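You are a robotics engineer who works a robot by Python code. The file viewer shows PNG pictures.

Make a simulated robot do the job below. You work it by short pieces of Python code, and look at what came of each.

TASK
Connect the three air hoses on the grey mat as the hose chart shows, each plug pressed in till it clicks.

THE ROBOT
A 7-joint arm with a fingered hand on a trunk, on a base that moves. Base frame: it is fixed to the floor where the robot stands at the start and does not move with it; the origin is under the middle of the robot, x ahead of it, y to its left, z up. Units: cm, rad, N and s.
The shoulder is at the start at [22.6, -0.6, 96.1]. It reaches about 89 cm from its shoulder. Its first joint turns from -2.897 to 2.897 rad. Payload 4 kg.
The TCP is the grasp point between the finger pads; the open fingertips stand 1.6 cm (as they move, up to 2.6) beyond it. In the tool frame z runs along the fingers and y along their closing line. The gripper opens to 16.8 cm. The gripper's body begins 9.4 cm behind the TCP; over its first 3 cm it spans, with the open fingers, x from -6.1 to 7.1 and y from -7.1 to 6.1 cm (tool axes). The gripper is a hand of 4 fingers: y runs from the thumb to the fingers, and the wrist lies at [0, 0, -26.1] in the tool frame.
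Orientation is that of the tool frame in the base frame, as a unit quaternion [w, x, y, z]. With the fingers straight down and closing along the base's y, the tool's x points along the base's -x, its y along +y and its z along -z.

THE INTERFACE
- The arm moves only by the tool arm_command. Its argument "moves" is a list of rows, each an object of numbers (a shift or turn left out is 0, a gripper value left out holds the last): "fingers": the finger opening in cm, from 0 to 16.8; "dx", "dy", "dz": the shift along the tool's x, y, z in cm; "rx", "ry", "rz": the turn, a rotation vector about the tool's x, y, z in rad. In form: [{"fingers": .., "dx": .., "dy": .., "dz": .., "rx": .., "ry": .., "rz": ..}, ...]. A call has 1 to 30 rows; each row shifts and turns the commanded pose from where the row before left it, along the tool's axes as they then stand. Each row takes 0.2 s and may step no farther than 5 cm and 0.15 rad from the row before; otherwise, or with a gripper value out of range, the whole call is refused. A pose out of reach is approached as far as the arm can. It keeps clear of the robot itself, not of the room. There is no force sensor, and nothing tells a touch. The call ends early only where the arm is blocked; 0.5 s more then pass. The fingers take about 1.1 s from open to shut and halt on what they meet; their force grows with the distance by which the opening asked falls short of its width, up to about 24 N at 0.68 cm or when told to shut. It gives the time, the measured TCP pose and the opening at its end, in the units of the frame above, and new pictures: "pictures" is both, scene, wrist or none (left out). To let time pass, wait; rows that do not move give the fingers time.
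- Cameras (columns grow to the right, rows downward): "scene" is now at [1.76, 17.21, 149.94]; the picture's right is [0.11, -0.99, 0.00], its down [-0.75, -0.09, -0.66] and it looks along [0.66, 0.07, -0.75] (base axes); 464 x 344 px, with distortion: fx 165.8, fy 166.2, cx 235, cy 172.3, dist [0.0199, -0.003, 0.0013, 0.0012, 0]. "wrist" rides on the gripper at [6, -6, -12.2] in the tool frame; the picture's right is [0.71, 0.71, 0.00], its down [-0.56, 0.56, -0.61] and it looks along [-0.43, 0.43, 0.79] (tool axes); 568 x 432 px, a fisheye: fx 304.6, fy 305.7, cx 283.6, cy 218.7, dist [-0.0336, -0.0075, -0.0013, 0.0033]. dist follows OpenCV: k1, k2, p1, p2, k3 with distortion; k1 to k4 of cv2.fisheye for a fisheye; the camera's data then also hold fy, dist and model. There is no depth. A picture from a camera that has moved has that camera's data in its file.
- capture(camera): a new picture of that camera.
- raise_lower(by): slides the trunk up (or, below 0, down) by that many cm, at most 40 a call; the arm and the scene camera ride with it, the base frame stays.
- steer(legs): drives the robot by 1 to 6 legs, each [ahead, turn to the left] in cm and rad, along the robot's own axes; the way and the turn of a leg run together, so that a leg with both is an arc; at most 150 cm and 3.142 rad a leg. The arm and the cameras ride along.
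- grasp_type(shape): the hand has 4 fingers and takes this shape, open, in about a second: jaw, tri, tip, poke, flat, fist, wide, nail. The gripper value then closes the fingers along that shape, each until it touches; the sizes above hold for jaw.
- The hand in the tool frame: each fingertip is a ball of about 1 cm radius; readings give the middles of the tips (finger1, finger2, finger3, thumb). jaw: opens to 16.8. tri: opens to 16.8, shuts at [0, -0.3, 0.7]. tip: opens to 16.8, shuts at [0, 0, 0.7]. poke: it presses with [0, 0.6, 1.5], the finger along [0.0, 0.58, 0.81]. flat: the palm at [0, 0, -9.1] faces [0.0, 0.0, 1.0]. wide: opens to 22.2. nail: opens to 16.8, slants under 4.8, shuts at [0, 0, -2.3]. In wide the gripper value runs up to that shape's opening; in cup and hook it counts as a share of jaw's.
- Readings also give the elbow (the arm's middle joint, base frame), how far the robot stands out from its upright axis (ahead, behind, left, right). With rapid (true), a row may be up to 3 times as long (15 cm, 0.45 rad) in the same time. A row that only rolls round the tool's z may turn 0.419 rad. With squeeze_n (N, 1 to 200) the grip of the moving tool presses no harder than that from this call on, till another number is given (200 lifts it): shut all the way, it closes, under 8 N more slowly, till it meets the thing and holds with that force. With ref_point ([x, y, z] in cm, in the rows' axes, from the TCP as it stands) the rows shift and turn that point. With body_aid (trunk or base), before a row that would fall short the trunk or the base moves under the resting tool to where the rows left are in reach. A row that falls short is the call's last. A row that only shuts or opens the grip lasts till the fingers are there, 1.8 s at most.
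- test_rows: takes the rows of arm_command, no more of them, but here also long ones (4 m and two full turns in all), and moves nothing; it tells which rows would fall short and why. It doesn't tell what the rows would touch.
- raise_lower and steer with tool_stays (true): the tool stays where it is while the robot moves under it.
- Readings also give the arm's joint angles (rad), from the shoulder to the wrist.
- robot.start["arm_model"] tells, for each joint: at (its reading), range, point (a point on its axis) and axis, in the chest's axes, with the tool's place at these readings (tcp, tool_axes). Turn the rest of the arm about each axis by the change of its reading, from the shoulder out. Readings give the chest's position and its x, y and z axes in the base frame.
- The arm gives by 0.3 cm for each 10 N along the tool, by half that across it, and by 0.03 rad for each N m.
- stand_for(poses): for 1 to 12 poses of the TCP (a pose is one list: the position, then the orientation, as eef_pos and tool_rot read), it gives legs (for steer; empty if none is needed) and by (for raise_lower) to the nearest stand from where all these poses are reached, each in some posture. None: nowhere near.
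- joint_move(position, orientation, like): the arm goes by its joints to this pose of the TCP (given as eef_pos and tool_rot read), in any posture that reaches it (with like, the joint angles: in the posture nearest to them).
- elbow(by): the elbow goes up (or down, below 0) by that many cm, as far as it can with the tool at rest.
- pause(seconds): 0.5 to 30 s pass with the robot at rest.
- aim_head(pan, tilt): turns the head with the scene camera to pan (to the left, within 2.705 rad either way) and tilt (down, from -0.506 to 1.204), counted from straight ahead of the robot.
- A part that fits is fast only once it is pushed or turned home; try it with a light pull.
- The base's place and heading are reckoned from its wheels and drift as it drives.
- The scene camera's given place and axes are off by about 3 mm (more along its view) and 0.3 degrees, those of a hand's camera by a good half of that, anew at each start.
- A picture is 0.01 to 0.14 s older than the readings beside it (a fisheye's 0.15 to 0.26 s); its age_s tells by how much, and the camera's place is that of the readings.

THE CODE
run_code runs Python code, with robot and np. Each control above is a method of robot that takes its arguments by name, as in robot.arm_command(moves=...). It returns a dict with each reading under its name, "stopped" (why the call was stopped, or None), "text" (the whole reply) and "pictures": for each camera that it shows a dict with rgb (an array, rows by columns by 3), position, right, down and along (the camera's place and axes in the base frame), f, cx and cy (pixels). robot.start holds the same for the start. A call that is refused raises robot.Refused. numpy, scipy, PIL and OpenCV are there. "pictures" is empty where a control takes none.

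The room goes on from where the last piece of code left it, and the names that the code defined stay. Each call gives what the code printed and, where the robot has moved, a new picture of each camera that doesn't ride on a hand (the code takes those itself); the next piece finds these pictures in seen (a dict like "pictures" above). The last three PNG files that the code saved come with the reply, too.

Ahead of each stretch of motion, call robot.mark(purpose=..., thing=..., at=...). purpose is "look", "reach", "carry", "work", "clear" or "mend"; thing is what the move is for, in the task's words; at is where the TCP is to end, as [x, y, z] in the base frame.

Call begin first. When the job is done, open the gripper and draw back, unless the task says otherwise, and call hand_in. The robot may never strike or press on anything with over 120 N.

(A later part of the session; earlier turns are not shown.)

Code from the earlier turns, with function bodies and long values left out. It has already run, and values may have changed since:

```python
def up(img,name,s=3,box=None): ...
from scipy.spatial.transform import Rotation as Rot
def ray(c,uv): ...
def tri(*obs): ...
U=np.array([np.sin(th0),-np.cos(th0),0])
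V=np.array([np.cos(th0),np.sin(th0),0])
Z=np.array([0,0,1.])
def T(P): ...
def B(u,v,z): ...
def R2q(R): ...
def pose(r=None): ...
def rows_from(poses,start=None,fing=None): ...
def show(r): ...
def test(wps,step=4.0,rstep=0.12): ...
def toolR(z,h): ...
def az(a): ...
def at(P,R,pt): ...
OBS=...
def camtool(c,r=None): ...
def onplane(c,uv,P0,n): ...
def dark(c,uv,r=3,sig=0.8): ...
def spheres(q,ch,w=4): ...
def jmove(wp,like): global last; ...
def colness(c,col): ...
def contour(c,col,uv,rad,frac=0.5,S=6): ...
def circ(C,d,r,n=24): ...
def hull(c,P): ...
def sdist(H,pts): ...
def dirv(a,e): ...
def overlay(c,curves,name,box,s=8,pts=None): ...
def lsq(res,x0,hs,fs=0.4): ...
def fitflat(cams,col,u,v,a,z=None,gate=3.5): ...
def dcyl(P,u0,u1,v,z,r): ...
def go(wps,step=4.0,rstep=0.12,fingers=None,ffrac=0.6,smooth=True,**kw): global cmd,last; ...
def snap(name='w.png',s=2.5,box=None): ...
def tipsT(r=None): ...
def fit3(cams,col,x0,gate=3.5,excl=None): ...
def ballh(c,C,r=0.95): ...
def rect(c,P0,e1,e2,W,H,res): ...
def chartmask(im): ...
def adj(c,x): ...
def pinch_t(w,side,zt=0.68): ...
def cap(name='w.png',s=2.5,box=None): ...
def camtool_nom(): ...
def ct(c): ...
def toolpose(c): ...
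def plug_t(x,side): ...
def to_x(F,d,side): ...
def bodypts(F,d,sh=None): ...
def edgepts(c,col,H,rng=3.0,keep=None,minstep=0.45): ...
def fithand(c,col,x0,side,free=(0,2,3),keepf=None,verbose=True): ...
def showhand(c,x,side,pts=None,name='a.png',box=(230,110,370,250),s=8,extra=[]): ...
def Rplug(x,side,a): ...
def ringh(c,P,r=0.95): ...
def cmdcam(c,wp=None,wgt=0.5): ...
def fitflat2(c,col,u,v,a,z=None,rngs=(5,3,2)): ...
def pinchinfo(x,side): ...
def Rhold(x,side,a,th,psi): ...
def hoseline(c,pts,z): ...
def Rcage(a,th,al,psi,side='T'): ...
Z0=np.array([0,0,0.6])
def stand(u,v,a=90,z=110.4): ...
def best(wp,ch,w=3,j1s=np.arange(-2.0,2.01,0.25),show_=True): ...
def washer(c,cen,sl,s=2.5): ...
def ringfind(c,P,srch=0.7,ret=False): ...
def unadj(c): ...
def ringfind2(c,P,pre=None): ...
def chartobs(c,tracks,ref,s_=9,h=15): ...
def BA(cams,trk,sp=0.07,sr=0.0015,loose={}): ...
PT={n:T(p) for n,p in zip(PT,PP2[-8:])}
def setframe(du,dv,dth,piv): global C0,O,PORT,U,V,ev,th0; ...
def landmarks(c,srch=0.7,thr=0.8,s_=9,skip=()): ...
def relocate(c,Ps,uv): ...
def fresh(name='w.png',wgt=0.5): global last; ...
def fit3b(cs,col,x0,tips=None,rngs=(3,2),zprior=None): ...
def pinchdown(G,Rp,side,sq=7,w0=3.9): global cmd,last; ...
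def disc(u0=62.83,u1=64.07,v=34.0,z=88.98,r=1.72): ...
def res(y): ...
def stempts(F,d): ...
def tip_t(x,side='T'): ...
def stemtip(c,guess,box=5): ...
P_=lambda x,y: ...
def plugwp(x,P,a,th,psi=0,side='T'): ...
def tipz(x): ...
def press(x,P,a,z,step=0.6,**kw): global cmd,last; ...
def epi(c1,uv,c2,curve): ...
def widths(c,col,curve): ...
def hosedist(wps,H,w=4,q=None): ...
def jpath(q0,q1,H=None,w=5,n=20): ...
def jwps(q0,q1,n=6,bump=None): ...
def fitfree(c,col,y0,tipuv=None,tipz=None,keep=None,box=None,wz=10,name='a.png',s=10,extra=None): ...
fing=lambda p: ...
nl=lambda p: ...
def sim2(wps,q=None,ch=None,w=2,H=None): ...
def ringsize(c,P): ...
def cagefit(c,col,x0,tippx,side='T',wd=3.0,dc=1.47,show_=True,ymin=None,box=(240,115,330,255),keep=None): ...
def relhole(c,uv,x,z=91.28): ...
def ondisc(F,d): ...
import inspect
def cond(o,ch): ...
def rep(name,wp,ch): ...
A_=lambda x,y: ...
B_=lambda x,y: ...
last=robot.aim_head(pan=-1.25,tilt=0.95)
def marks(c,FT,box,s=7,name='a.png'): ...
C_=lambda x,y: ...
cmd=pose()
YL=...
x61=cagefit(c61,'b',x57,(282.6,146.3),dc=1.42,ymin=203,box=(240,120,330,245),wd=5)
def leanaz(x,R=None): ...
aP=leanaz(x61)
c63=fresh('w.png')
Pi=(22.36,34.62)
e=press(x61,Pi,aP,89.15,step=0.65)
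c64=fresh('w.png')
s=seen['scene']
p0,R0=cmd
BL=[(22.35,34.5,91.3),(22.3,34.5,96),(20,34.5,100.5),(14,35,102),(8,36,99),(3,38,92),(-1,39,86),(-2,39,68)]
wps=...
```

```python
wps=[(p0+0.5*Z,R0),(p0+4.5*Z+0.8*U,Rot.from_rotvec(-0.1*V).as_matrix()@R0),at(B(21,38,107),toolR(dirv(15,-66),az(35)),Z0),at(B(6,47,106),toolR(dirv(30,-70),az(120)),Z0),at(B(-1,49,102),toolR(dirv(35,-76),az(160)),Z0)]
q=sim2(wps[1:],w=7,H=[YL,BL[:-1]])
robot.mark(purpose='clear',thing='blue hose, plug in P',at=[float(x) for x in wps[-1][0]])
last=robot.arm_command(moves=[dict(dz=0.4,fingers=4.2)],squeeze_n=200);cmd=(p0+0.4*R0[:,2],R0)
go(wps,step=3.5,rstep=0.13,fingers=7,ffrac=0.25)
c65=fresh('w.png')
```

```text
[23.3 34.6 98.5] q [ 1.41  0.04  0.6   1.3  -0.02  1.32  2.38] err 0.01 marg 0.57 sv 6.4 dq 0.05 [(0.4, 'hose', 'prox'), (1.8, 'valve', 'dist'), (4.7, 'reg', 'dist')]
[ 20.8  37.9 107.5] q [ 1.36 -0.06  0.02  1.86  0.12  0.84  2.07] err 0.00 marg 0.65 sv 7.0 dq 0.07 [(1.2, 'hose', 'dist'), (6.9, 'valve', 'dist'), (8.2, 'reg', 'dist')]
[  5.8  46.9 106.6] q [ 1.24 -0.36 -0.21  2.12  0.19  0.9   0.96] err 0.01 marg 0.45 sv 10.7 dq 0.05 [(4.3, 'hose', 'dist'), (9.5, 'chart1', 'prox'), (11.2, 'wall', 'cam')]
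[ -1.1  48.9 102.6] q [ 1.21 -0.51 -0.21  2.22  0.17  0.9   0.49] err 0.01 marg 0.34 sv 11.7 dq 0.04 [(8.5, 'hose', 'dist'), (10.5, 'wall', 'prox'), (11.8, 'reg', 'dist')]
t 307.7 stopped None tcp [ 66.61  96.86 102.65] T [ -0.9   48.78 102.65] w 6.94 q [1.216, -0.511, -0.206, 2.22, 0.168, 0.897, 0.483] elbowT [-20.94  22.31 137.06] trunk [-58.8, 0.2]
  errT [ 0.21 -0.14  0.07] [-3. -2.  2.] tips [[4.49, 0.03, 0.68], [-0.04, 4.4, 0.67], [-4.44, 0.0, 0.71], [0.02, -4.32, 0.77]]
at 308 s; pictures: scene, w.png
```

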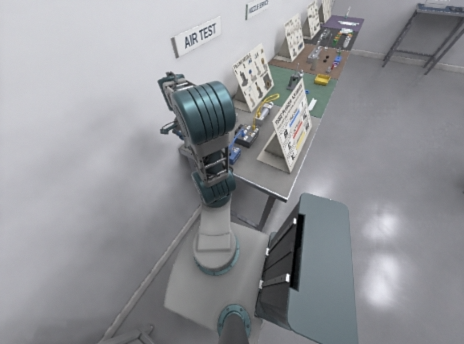

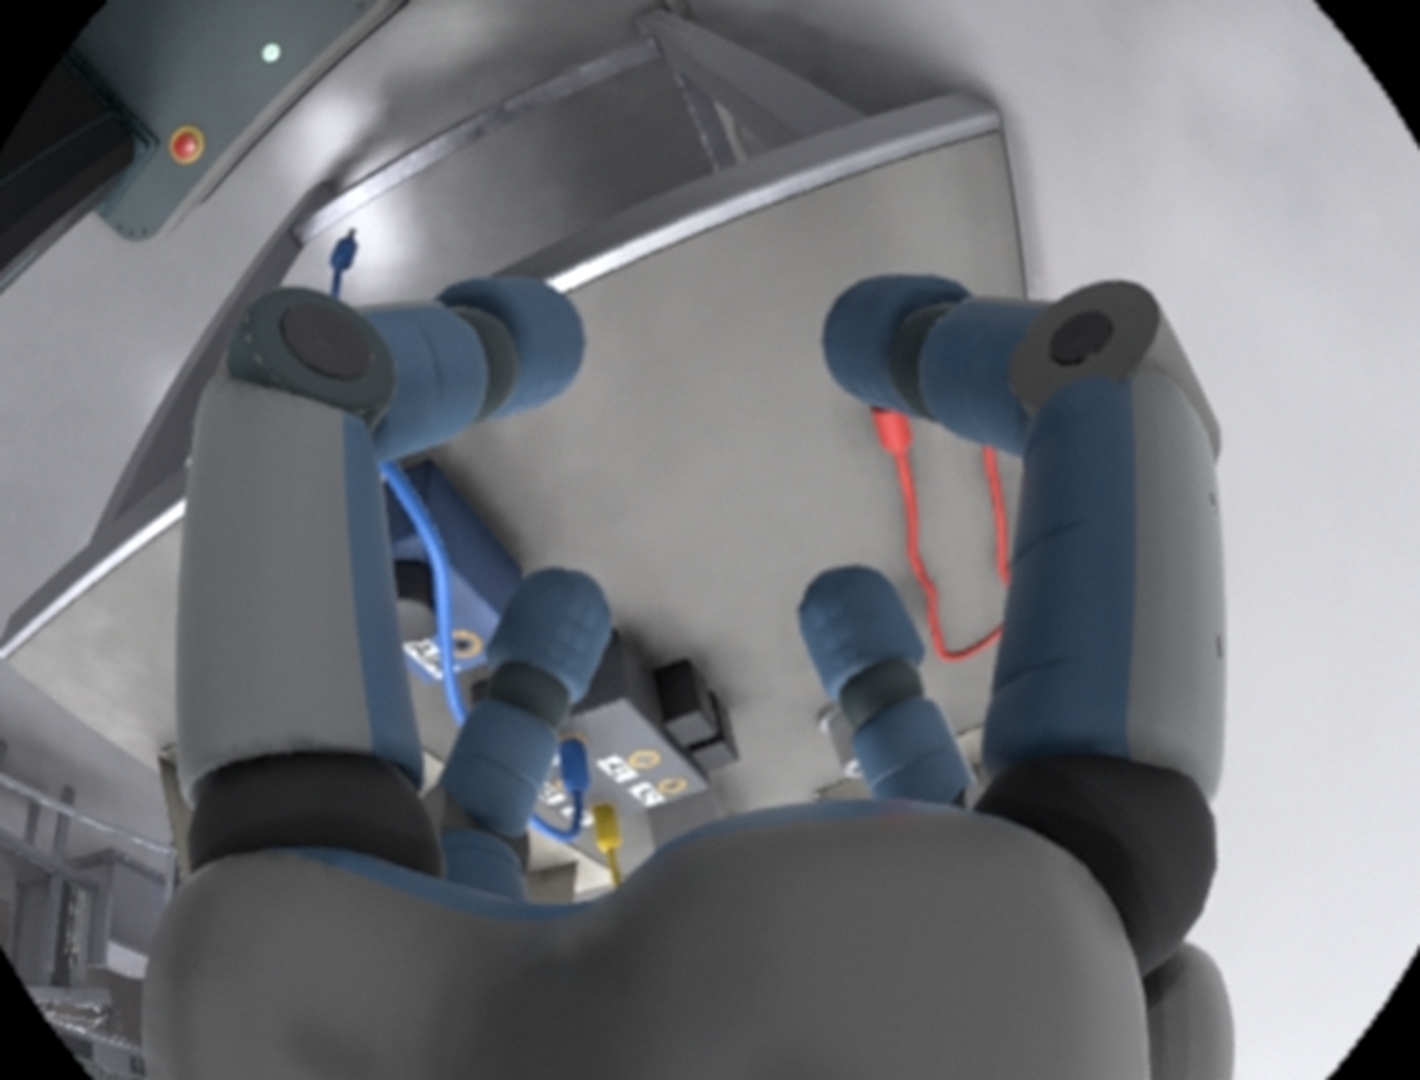

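```python
for dist in (46,49,52,55,58): print(dist,T(c65['position']+dist*ray(c65,np.array([137.2,100.4]))))
yh=fitfree(c65,'b',[-1,33,65,180,85],np.array([140.6,91.8]),None,box=(115,80,160,125),s=16)
```

```text
46 [-1.61 33.18 71.59]
49 [-0.98 32.06 68.88]
52 [-0.35 30.94 66.17]
55 [ 0.28 29.83 63.46]
58 [ 0.9  28.71 60.74]
plug [  0.82  28.76  60.04 164.62  84.83] tip [ 0.57 28.83 57.2 ] rear [ 1.07 28.69 62.98] res 0.11 34
at 308 s; pictures: a.png
```

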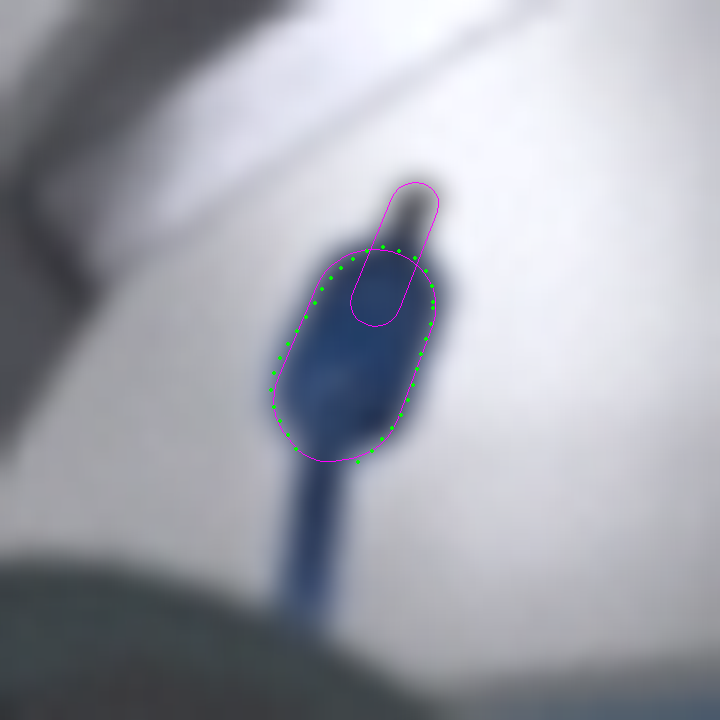

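```python
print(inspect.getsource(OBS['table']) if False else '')
def boxd(P,lo,hi):
    d=np.maximum(np.maximum(np.array(lo)-P,P-np.array(hi)),0);return np.linalg.norm(d,axis=1)
OBS_old=dict(OBS)
OBS['table']=lambda P:boxd(P,(0,0,81.5),(300,65,86.5))
OBS['legs']=lambda P:np.minimum(boxd(P,(3,1.5,0),(8,6.5,82)),boxd(P,(3,58,0),(8,64,82)))
OBS['reg']=lambda P:np.minimum(boxd(P,(3.5,31,86),(14,37.5,91.3)),boxd(P,(5,32.5,86),(9,36.5,94)))
for a in (135,155):
    print(a)
    Rg=Rcage(a,90,57,0);G=B(0,30.5,64)
    wps=[at(B(-12,45,92),Rcage(a+10,90,68,0),Z0),at(G+7*az(a)+5*Z,Rg,Z0),at(G,Rg,Z0)]
    q=sim2(wps,w=5);print(test(wps))
```

```text
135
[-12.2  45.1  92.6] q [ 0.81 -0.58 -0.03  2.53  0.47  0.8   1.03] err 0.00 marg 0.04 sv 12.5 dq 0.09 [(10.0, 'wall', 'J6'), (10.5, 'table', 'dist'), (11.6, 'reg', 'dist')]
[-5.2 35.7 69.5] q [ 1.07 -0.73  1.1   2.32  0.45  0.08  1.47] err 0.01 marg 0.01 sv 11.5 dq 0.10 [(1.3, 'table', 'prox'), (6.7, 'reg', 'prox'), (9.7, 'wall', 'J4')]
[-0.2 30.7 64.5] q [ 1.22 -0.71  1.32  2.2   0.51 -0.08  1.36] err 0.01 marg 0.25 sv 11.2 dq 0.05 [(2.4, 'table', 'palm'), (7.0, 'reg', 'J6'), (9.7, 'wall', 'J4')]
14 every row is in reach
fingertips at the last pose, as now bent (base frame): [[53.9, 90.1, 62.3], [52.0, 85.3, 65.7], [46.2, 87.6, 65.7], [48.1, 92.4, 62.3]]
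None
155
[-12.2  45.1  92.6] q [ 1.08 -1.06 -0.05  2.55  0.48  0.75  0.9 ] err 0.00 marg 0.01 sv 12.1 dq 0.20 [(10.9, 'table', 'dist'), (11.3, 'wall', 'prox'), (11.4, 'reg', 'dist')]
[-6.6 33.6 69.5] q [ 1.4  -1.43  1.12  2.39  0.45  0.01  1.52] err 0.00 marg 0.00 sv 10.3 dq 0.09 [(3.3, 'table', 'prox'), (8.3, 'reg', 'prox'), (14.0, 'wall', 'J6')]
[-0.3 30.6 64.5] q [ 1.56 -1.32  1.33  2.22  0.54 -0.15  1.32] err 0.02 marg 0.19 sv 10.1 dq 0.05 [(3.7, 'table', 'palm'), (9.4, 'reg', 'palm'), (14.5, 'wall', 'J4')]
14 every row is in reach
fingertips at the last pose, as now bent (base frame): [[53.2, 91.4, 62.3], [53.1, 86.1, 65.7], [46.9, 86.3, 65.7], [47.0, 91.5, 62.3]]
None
at 308 s; pictures: scene
```

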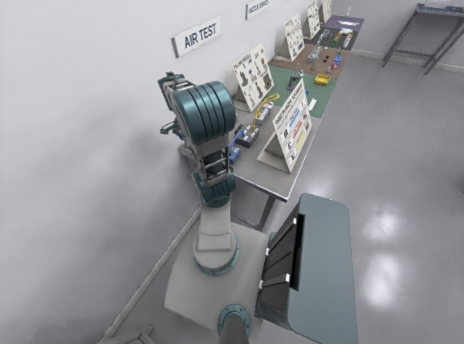

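```python
a=148;Rg=Rcage(a,90,57,0);G=B(0,30.5,64)
wps=[at(B(-11.5,46,93),Rcage(a+2,90,66,0),Z0),at(B(-11.5,40,77),Rcage(a,90,60,0),Z0),at(G+7*az(a)+3*Z,Rg,Z0)]
q=sim2(wps,w=5);print(test(wps))
robot.mark(purpose='reach',thing='blue hose, second plug',at=[float(x) for x in wps[-1][0]])
go(wps,step=3.2,rstep=0.1,fingers=5.0,ffrac=0.3)
c66=fresh('w.png')
```

```text
[-11.7  46.1  93.5] q [ 0.8  -0.61 -0.03  2.5   0.54  0.81  0.94] err 0.00 marg 0.06 sv 12.5 dq 0.08 [(9.3, 'wall', 'J6'), (11.1, 'table', 'dist'), (11.8, 'reg', 'dist')]
[-11.8  40.2  77.5] q [ 1.01 -1.    0.69  2.54  0.4   0.26  1.48] err 0.00 marg 0.00 sv 11.4 dq 0.15 [(6.5, 'table', 'prox'), (9.6, 'wall', 'J6'), (11.6, 'reg', 'prox')]
[-6.2 34.4 67.5] q [ 1.15 -1.03  1.22  2.36  0.46 -0.07  1.52] err 0.02 marg 0.03 sv 10.3 dq 0.08 [(4.6, 'table', 'prox'), (10.0, 'wall', 'J4'), (10.4, 'reg', 'prox')]
13 every row is in reach
fingertips at the last pose, as now bent (base frame): [[54.6, 97.9, 65.2], [53.8, 92.7, 68.6], [47.6, 93.7, 68.7], [48.4, 98.8, 65.3]]
None
t 311.7 stopped None tcp [51.23 95.92 67.42] T [-6.2  34.31 67.42] w 4.9 q [1.393, -1.326, 1.18, 2.271, 0.435, 0.07, 1.52] elbowT [-21.92  46.45 116.98] trunk [-58.8, 0.2]
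  errT [ 0.01 -0.07 -0.08] [ 5.  1. -4.] tips [[3.39, 0.02, 0.75], [0.02, 3.41, 0.74], [-3.4, 0.0, 0.71], [0.06, -3.38, 0.78]]
at 312 s; pictures: scene, w.png
```

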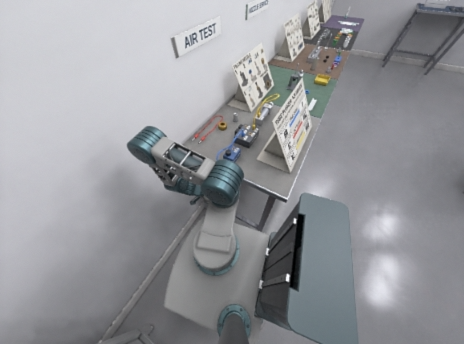

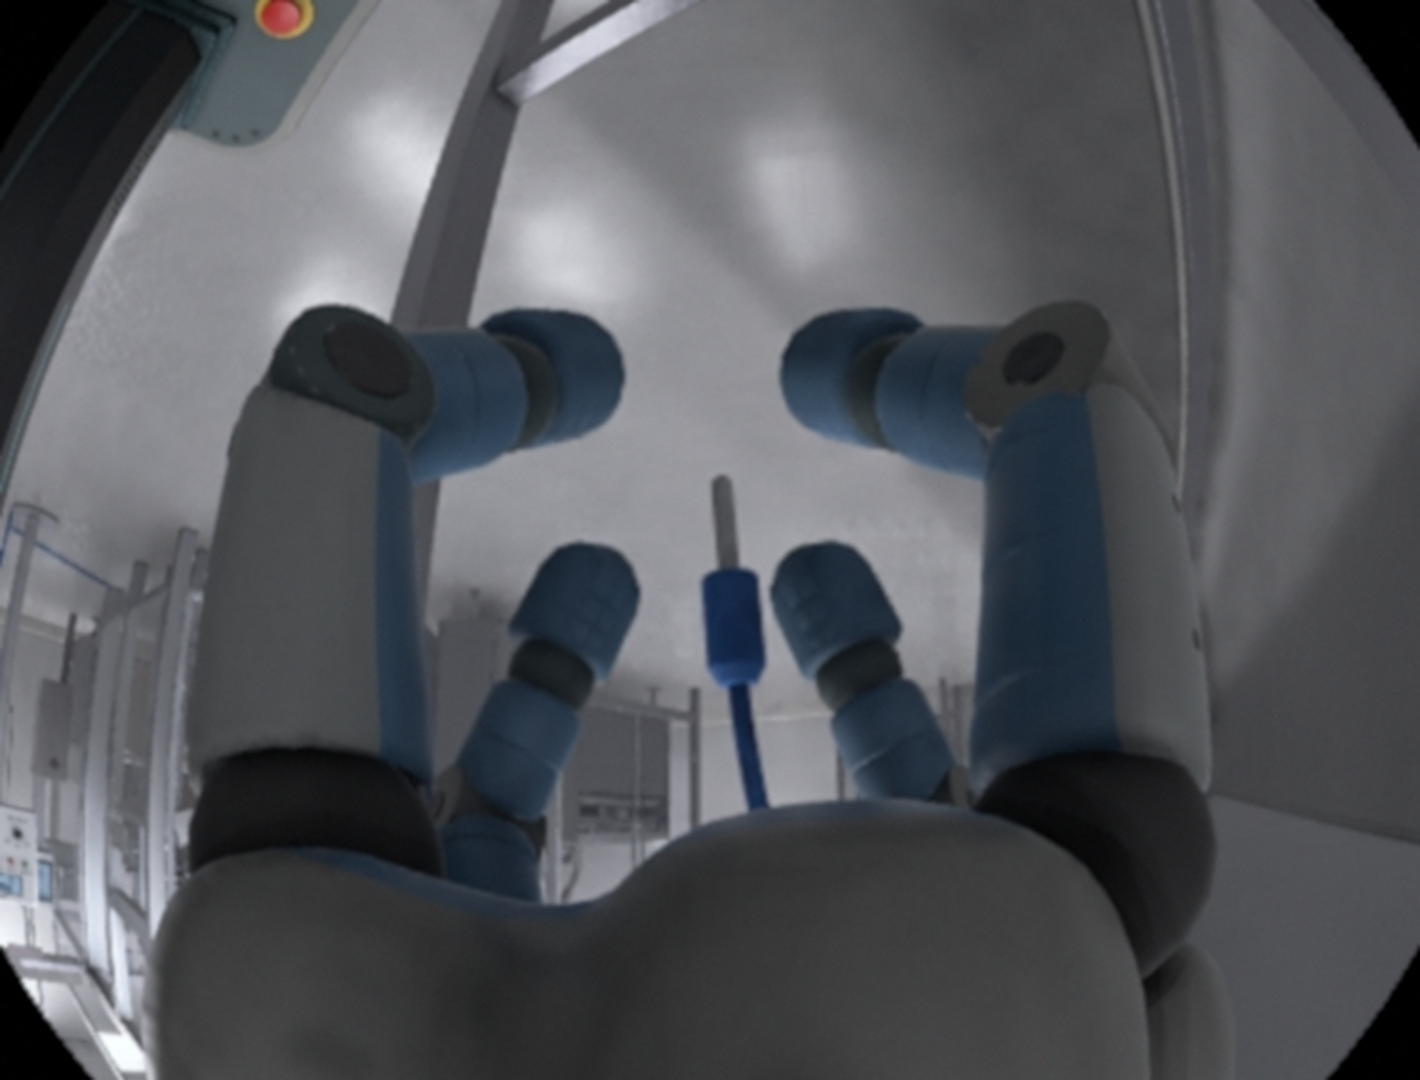

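```python
c67=fresh('w.png')
P,e=tri((c65,np.array([137.2,100.4])),(c66,np.array([292.8,250.0])));print(T(P),e)
yh=fitfree(c66,'b',[T(P)[0],T(P)[1],T(P)[2]-1.4,200,83],np.array([288.3,190.2]),None,name='b.png',box=(255,175,335,295),s=7)
yh2=fitfree(c67,'b',yh,None,None,box=(255,175,335,295),s=7)
```

```text
[-0.89 31.85 68.43] [array([-0.2,  0. ]), array([ 0.4, -0.1])]
plug [ -0.84  31.68  67.02 193.08  84.72] tip [-1.09 31.62 64.19] rear [-0.57 31.74 69.96] res 0.16 120
plug [ -0.65  31.56  67.02 290.05  83.76] tip [-0.54 31.27 64.19] rear [-0.76 31.86 69.96] res 0.14 119
at 313 s; pictures: scene, w.png, b.png, a.png
```

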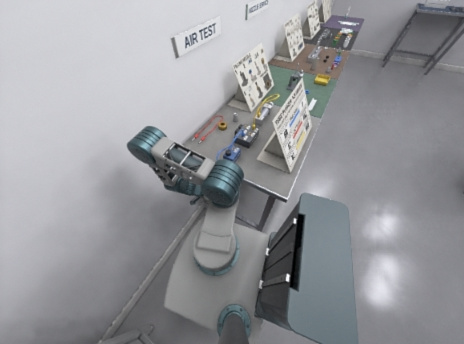

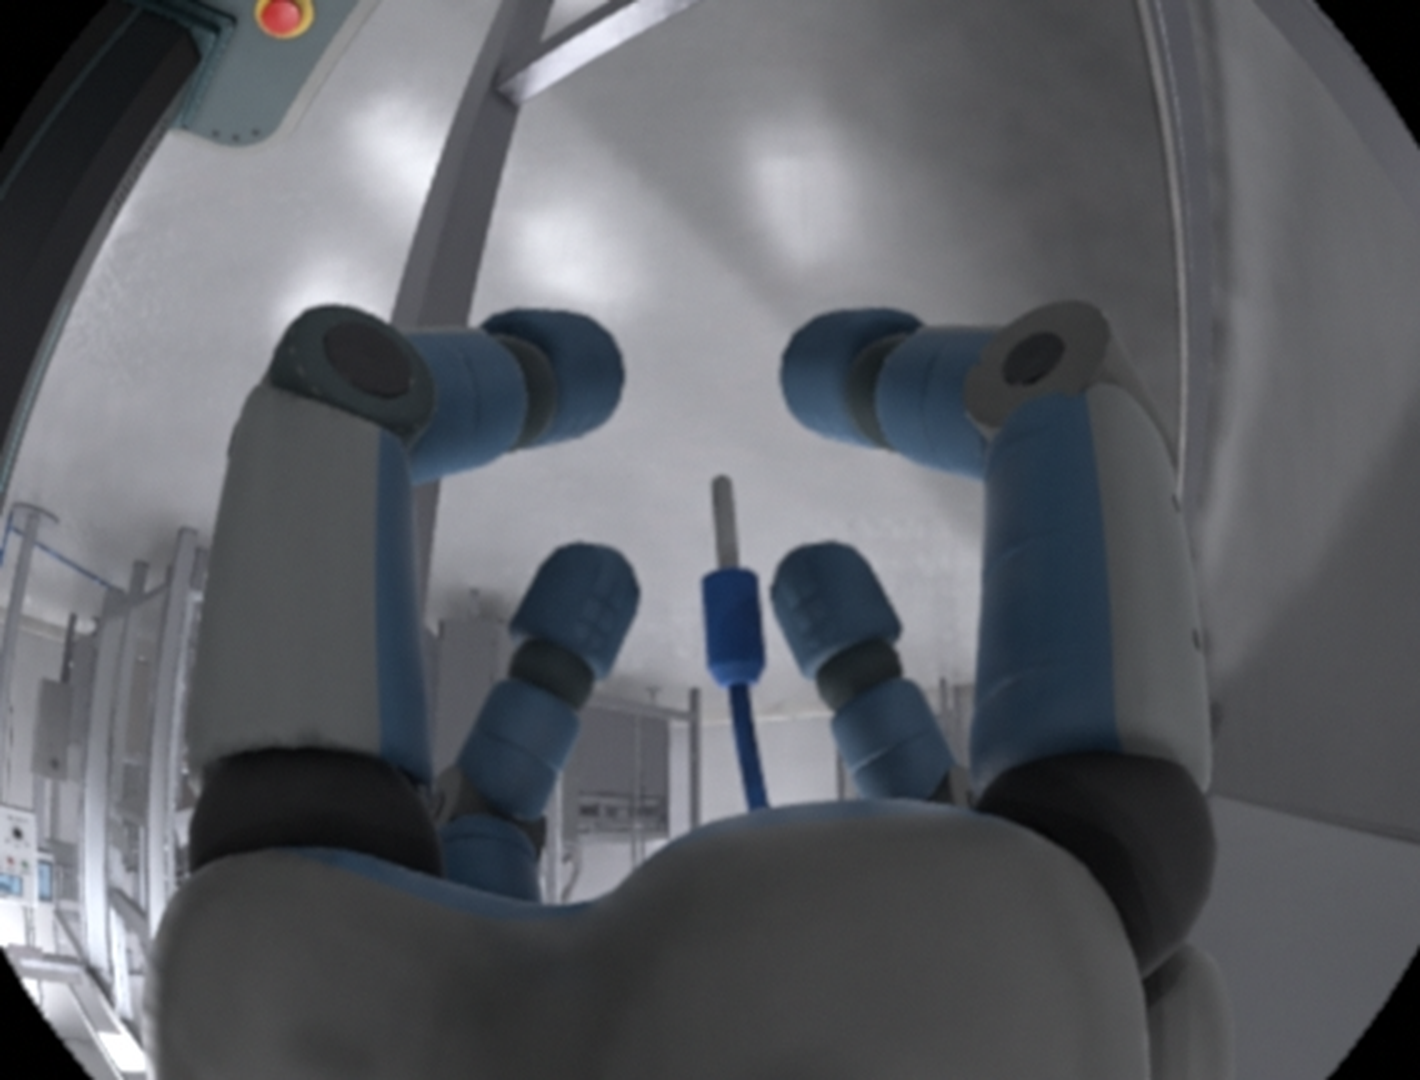

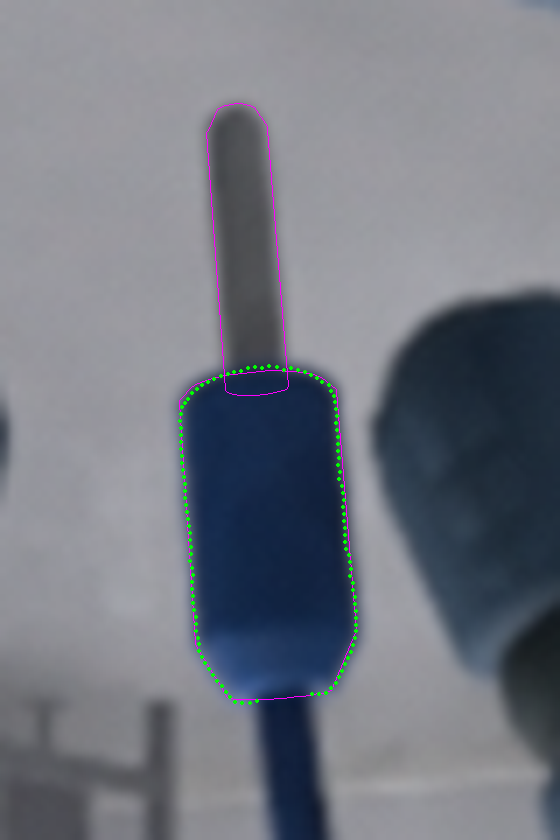

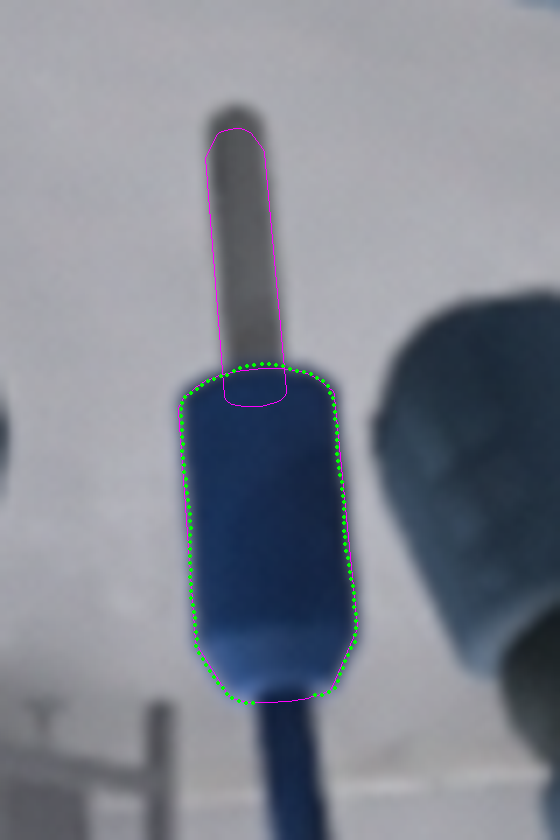

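```python
G=B(-0.8,31.85,68.7)
for a,al in ((150,57),(160,56),(168,56)):
    Rg=Rcage(a,90,al,0);wps=[at(G+3*az(a),Rg,Z0),at(G,Rg,Z0)]
    print(a,al);q=sim2(wps,w=4);print(test(wps))
```

```text
150 57
[-3.7 33.5 69.2] q [ 1.45 -1.31  1.12  2.33  0.48  0.03  1.42] err 0.00 marg 0.24 sv 10.9 dq 0.05 [(3.3, 'table', 'prox'), (8.5, 'reg', 'palm'), (14.4, 'wall', 'J4')]
[-1.1 32.  69.2] q [ 1.52 -1.27  1.12  2.33  0.51 -0.02  1.34] err 0.00 marg 0.24 sv 10.7 dq 0.04 [(1.1, 'table', 'palm'), (6.3, 'reg', 'palm'), (15.7, 'wall', 'J4')]
2 every row is in reach
fingertips at the last pose, as now bent (base frame): [[53.8, 91.6, 67.4], [53.3, 87.6, 70.1], [48.6, 88.2, 70.1], [49.0, 92.2, 67.4]]
None
160 56
[-3.9 33.  69.2] q [ 1.44 -1.41  1.16  2.4   0.51 -0.09  1.43] err 0.01 marg 0.16 sv 9.6 dq 0.04 [(4.1, 'table', 'prox'), (9.6, 'reg', 'palm'), (13.8, 'wall', 'J4')]
[-1.1 32.  69.2] q [ 1.51 -1.36  1.16  2.39  0.55 -0.14  1.32] err 0.00 marg 0.17 sv 9.4 dq 0.05 [(2.1, 'table', 'palm'), (7.1, 'reg', 'palm'), (15.2, 'wall', 'J4')]
4 every row is in reach
fingertips at the last pose, as now bent (base frame): [[53.4, 92.1, 67.4], [53.7, 88.1, 70.1], [48.9, 87.8, 70.1], [48.6, 91.7, 67.4]]
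None
168 56
[-4.1 32.5 69.2] q [ 1.45 -1.51  1.2   2.46  0.54 -0.21  1.44] err 0.01 marg 0.10 sv 8.3 dq 0.05 [(4.6, 'table', 'prox'), (10.2, 'reg', 'palm'), (13.8, 'wall', 'J4')]
[-1.1 31.9 69.2] q [ 1.52 -1.42  1.2   2.44  0.59 -0.26  1.31] err 0.00 marg 0.11 sv 8.2 dq 0.07 [(2.6, 'table', 'palm'), (7.6, 'reg', 'palm'), (15.1, 'wall', 'J4')]
5 every row is in reach
fingertips at the last pose, as now bent (base frame): [[53.1, 92.4, 67.4], [53.9, 88.5, 70.1], [49.2, 87.5, 70.1], [48.4, 91.4, 67.4]]
None
at 313 s; pictures: scene
```

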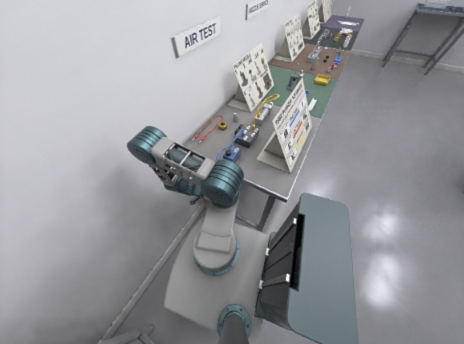

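```python
a=160;Rg=Rcage(a,90,56,0);wps=[at(G+3*az(a),Rg,Z0),at(G,Rg,Z0)]
robot.mark(purpose='reach',thing='blue hose, second plug',at=[float(x) for x in wps[-1][0]])
go(wps,step=1.5,rstep=0.07,fingers=4.0)
c68=fresh('w.png')
yh=fitfree(c68,'b',yh,None,None,box=(240,110,330,250),s=8,keep=lambda p:True)
p,R=pose();Gn=p+R@Z0;F,d=B(*yh[:3]),dirv(yh[3],-yh[4]);print(T(Gn),'ring behind front',(F-Gn)@d,'off',T(F-d*((F-Gn)@d))-T(Gn),to_x(R.T@(F-p),R.T@d,'T'))
```

```text
t 314.5 stopped None tcp [50.93 90.12 69.28] T [-1.01 31.71 69.28] w 4.07 q [1.52, -1.367, 1.164, 2.391, 0.552, -0.143, 1.318] elbowT [-18.94  44.47 117.55] trunk [-58.8, 0.2]
  errT [ 0.11 -0.25  0.08] [0. 2. 1.] tips [[2.83, 0.08, 0.65], [-0.05, 2.91, 0.71], [-2.93, 0.07, 0.72], [-0.03, -3.1, 0.64]]
plug [ -0.76  31.6   66.99 266.93  85.48] tip [-0.77 31.37 64.15] rear [-0.75 31.83 69.93] res 0.11 153
[-0.71 31.6  68.78] ring behind front 1.7905746365364574 off [-0.04  0.14 -0.01] [ 1.04 -0.01  2.06 57.33 -4.21]
at 315 s; pictures: scene, w.png, a.png
```

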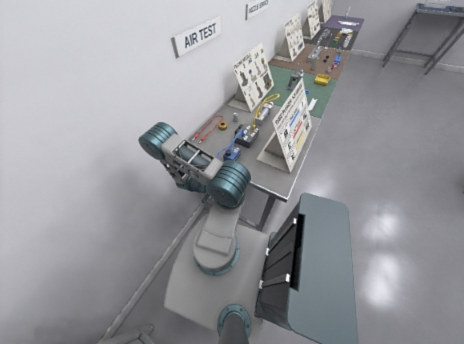

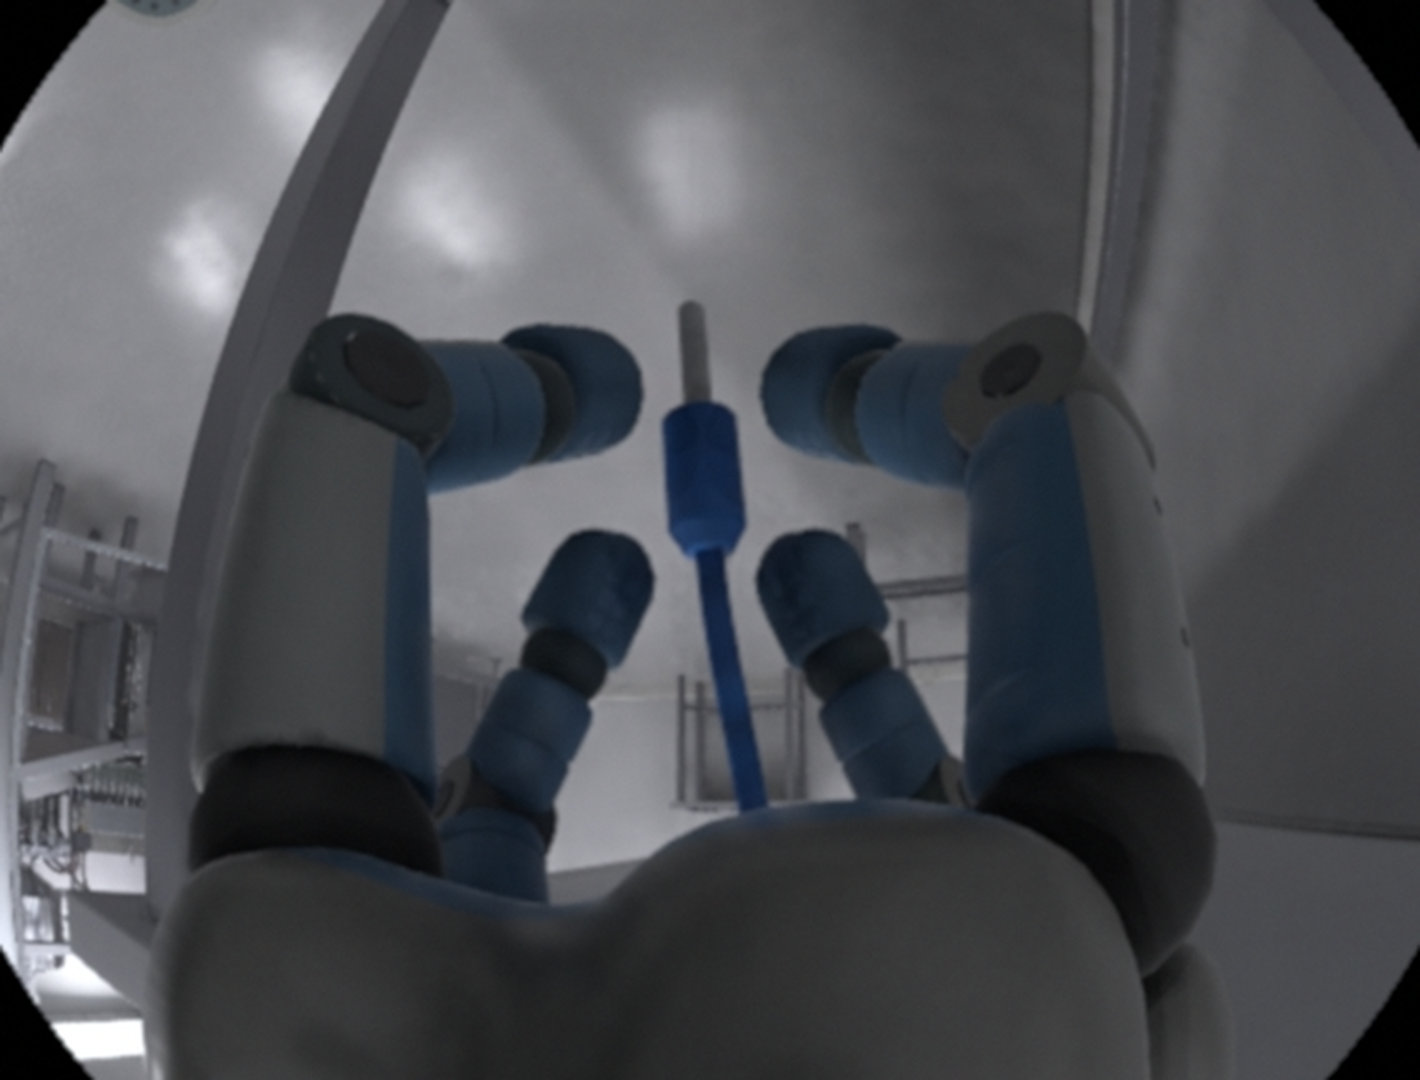

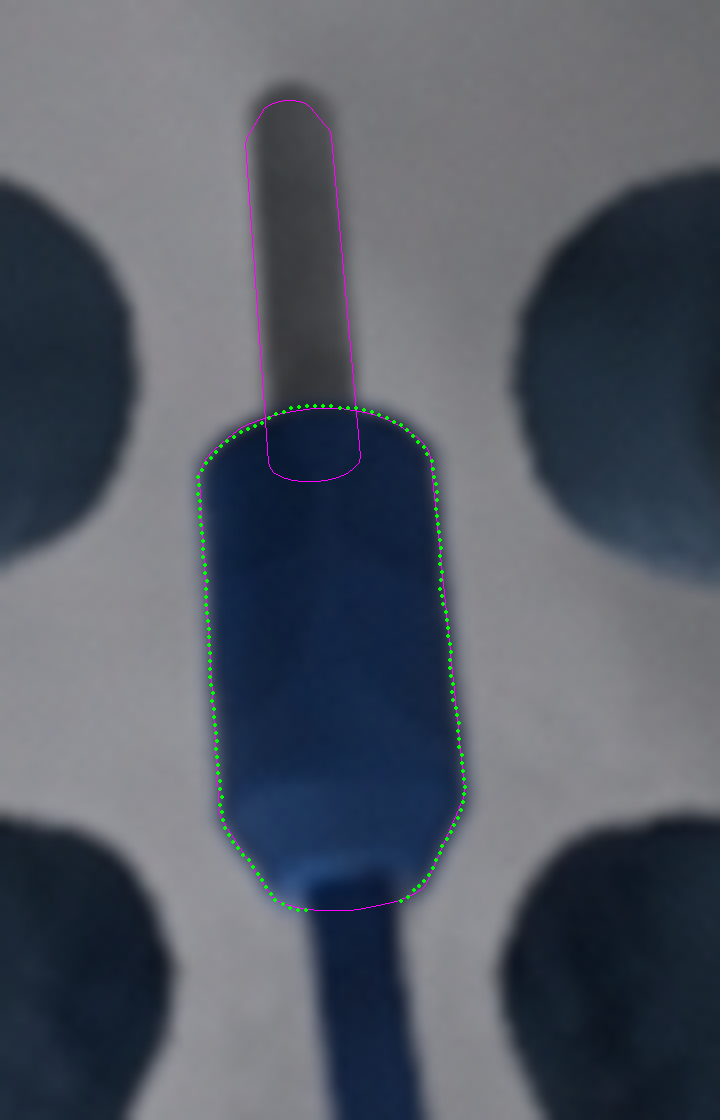

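```python
import inspect
print(OBS)
print(Z0, G, T(G), T(cmd[0]), T(pose()[0]))
```

```text
{'table': <function <lambda> at 0x7f8736cc1080>, 'wall': <function <lambda> at 0x7f8736cc0cc0>, 'chart1': <function <lambda> at 0x7f8736cc0d60>, 'chart2': <function <lambda> at 0x7f8736cc0b80>, 'pusher': <function <lambda> at 0x7f87354a2340>, 'valve': <function <lambda> at 0x7f8736cc0ae0>, 'reg': <function <lambda> at 0x7f8735657240>, 'ring': <function <lambda> at 0x7f8736cc09a0>, 'nozzle': <function <lambda> at 0x7f8736cc07c0>, 'washer': <function <lambda> at 0x7f8736cc0860>, 'legs': <function <lambda> at 0x7f8735657060>}
[0.  0.  0.6] [51.14 89.99 68.7 ] [-0.8  31.85 68.7 ] [-1.12 31.96 69.2 ] [-1.03 31.71 69.28]
at 315 s; pictures: none, as the robot has not moved
```

```python
c69=cap('w.png',2)
s61=robot.capture(camera='scene')
s61=s61['pictures']['scene'] if 'pictures' in s61 else s61
up(s61['rgb'],'s.png',3)
show(last);print(last['fingertips'])
```

```text
t 315.0 stopped None tcp [50.92 90.14 69.28] T [-1.03 31.71 69.28] w 4.07 q [1.52, -1.367, 1.164, 2.391, 0.552, -0.143, 1.321] elbowT [-18.87  44.63 117.56] trunk [-58.8, 0.2]
[[2.83, 0.08, 0.65], [-0.05, 2.91, 0.71], [-2.93, 0.07, 0.72], [-0.03, -3.1, 0.64]]
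at 315 s; pictures: w.png, s.png
```

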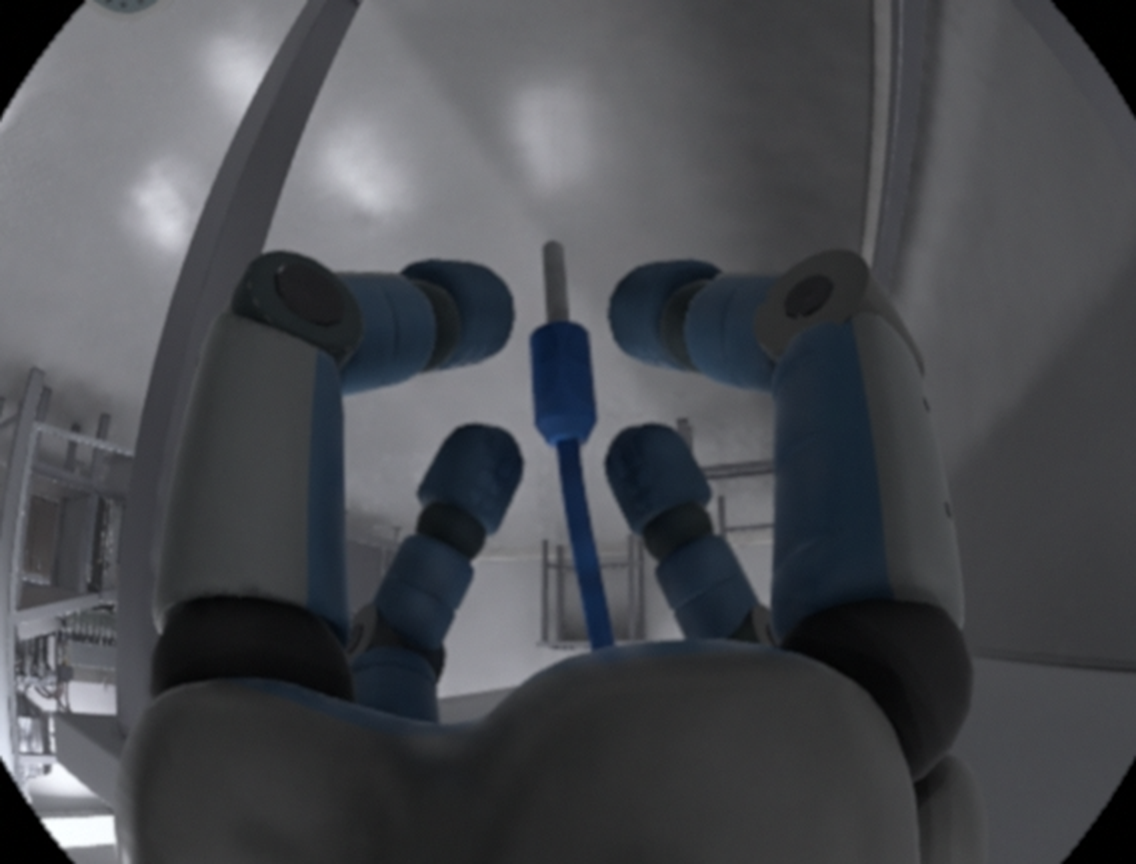

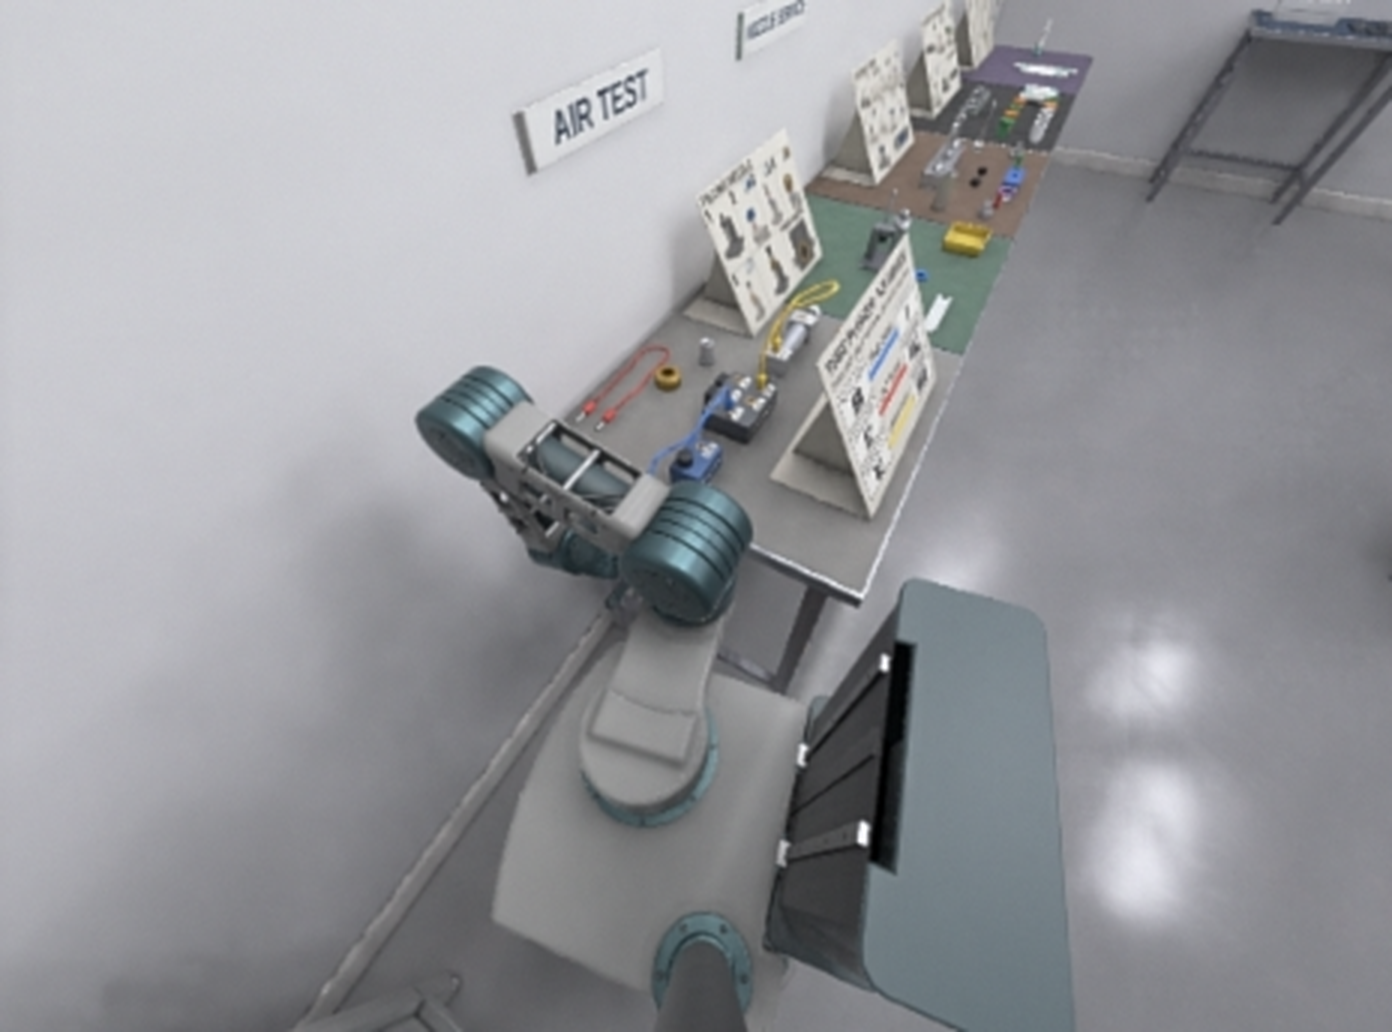

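```python
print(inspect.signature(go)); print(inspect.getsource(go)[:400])
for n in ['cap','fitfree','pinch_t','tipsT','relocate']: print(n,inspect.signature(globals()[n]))
print('BL',BL);print('YL',YL)
xe=np.array([0.8,0,2.15,70,0.])
wps=[at(B(-11.5,38,72),Rcage(155,90,58,0),Z0),at(B(-11.5,42,82),Rcage(155,90,62,0),Z0),at(B(-10,44,96),Rcage(160,90,66,0),Z0),at(B(0,38,104),Rcage(175,90,72,0),Z0),plugwp(xe,B(11.65,34.45,96),180,90)]
q=sim2(wps,H=[YL])
```

```text
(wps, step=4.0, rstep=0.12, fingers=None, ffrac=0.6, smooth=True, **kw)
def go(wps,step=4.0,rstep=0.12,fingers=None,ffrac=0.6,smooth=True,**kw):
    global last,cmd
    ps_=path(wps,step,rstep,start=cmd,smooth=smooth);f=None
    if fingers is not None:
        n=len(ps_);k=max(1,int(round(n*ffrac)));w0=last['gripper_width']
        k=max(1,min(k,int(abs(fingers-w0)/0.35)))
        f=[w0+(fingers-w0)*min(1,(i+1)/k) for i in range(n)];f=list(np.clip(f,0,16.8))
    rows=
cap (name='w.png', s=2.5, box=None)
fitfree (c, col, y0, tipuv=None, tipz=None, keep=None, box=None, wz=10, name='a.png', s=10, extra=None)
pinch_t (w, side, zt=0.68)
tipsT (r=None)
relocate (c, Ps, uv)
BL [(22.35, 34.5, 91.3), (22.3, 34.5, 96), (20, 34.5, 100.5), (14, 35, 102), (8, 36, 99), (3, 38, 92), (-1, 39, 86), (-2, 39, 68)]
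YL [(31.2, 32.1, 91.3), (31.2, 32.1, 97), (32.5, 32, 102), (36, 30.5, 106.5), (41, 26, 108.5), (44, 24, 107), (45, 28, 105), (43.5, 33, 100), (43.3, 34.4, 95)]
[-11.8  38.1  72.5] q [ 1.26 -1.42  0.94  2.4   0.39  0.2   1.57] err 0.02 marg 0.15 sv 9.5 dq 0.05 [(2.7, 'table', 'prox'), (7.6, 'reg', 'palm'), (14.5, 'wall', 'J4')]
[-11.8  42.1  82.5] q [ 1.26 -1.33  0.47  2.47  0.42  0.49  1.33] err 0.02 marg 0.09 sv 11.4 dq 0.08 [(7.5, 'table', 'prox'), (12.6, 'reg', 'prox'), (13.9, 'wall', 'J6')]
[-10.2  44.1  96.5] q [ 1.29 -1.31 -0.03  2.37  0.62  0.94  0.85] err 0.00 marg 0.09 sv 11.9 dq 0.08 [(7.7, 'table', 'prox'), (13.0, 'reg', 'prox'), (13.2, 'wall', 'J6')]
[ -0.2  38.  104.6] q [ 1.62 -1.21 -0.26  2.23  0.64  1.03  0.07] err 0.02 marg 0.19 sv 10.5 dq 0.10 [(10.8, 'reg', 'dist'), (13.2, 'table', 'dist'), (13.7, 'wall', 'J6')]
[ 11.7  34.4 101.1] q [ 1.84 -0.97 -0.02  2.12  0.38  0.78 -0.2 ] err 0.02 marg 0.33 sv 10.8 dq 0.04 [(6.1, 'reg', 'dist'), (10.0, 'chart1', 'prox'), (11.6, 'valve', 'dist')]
at 315 s; pictures: none, as the robot has not moved
```

```python
robot.mark(purpose='reach',thing='second plug of the blue hose',at=[float(v) for v in cmd[0]-0.12*Z])
tg=(cmd[0]-0.12*Z,cmd[1])
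r=rows_from([tg],start=cmd);r[0]['fingers']=3.0
last=robot.arm_command(moves=r+[{'fingers':0}],squeeze_n=10);cmd=tg
show(last);print(last['fingertips'])
c70=cap('w.png',2.5)
```

```text
t 316.7 stopped None tcp [51.03 90.15 69.11] T [-0.99 31.82 69.11] w 1.42 q [1.52, -1.367, 1.169, 2.388, 0.552, -0.145, 1.321] elbowT [-19.15  44.66 117.45] trunk [-58.8, 0.2]
[[1.56, 0.03, 0.72], [0.0, 1.55, 0.65], [-1.39, -0.05, 0.67], [-0.03, -1.63, 0.59]]
at 317 s; pictures: scene, w.png
```

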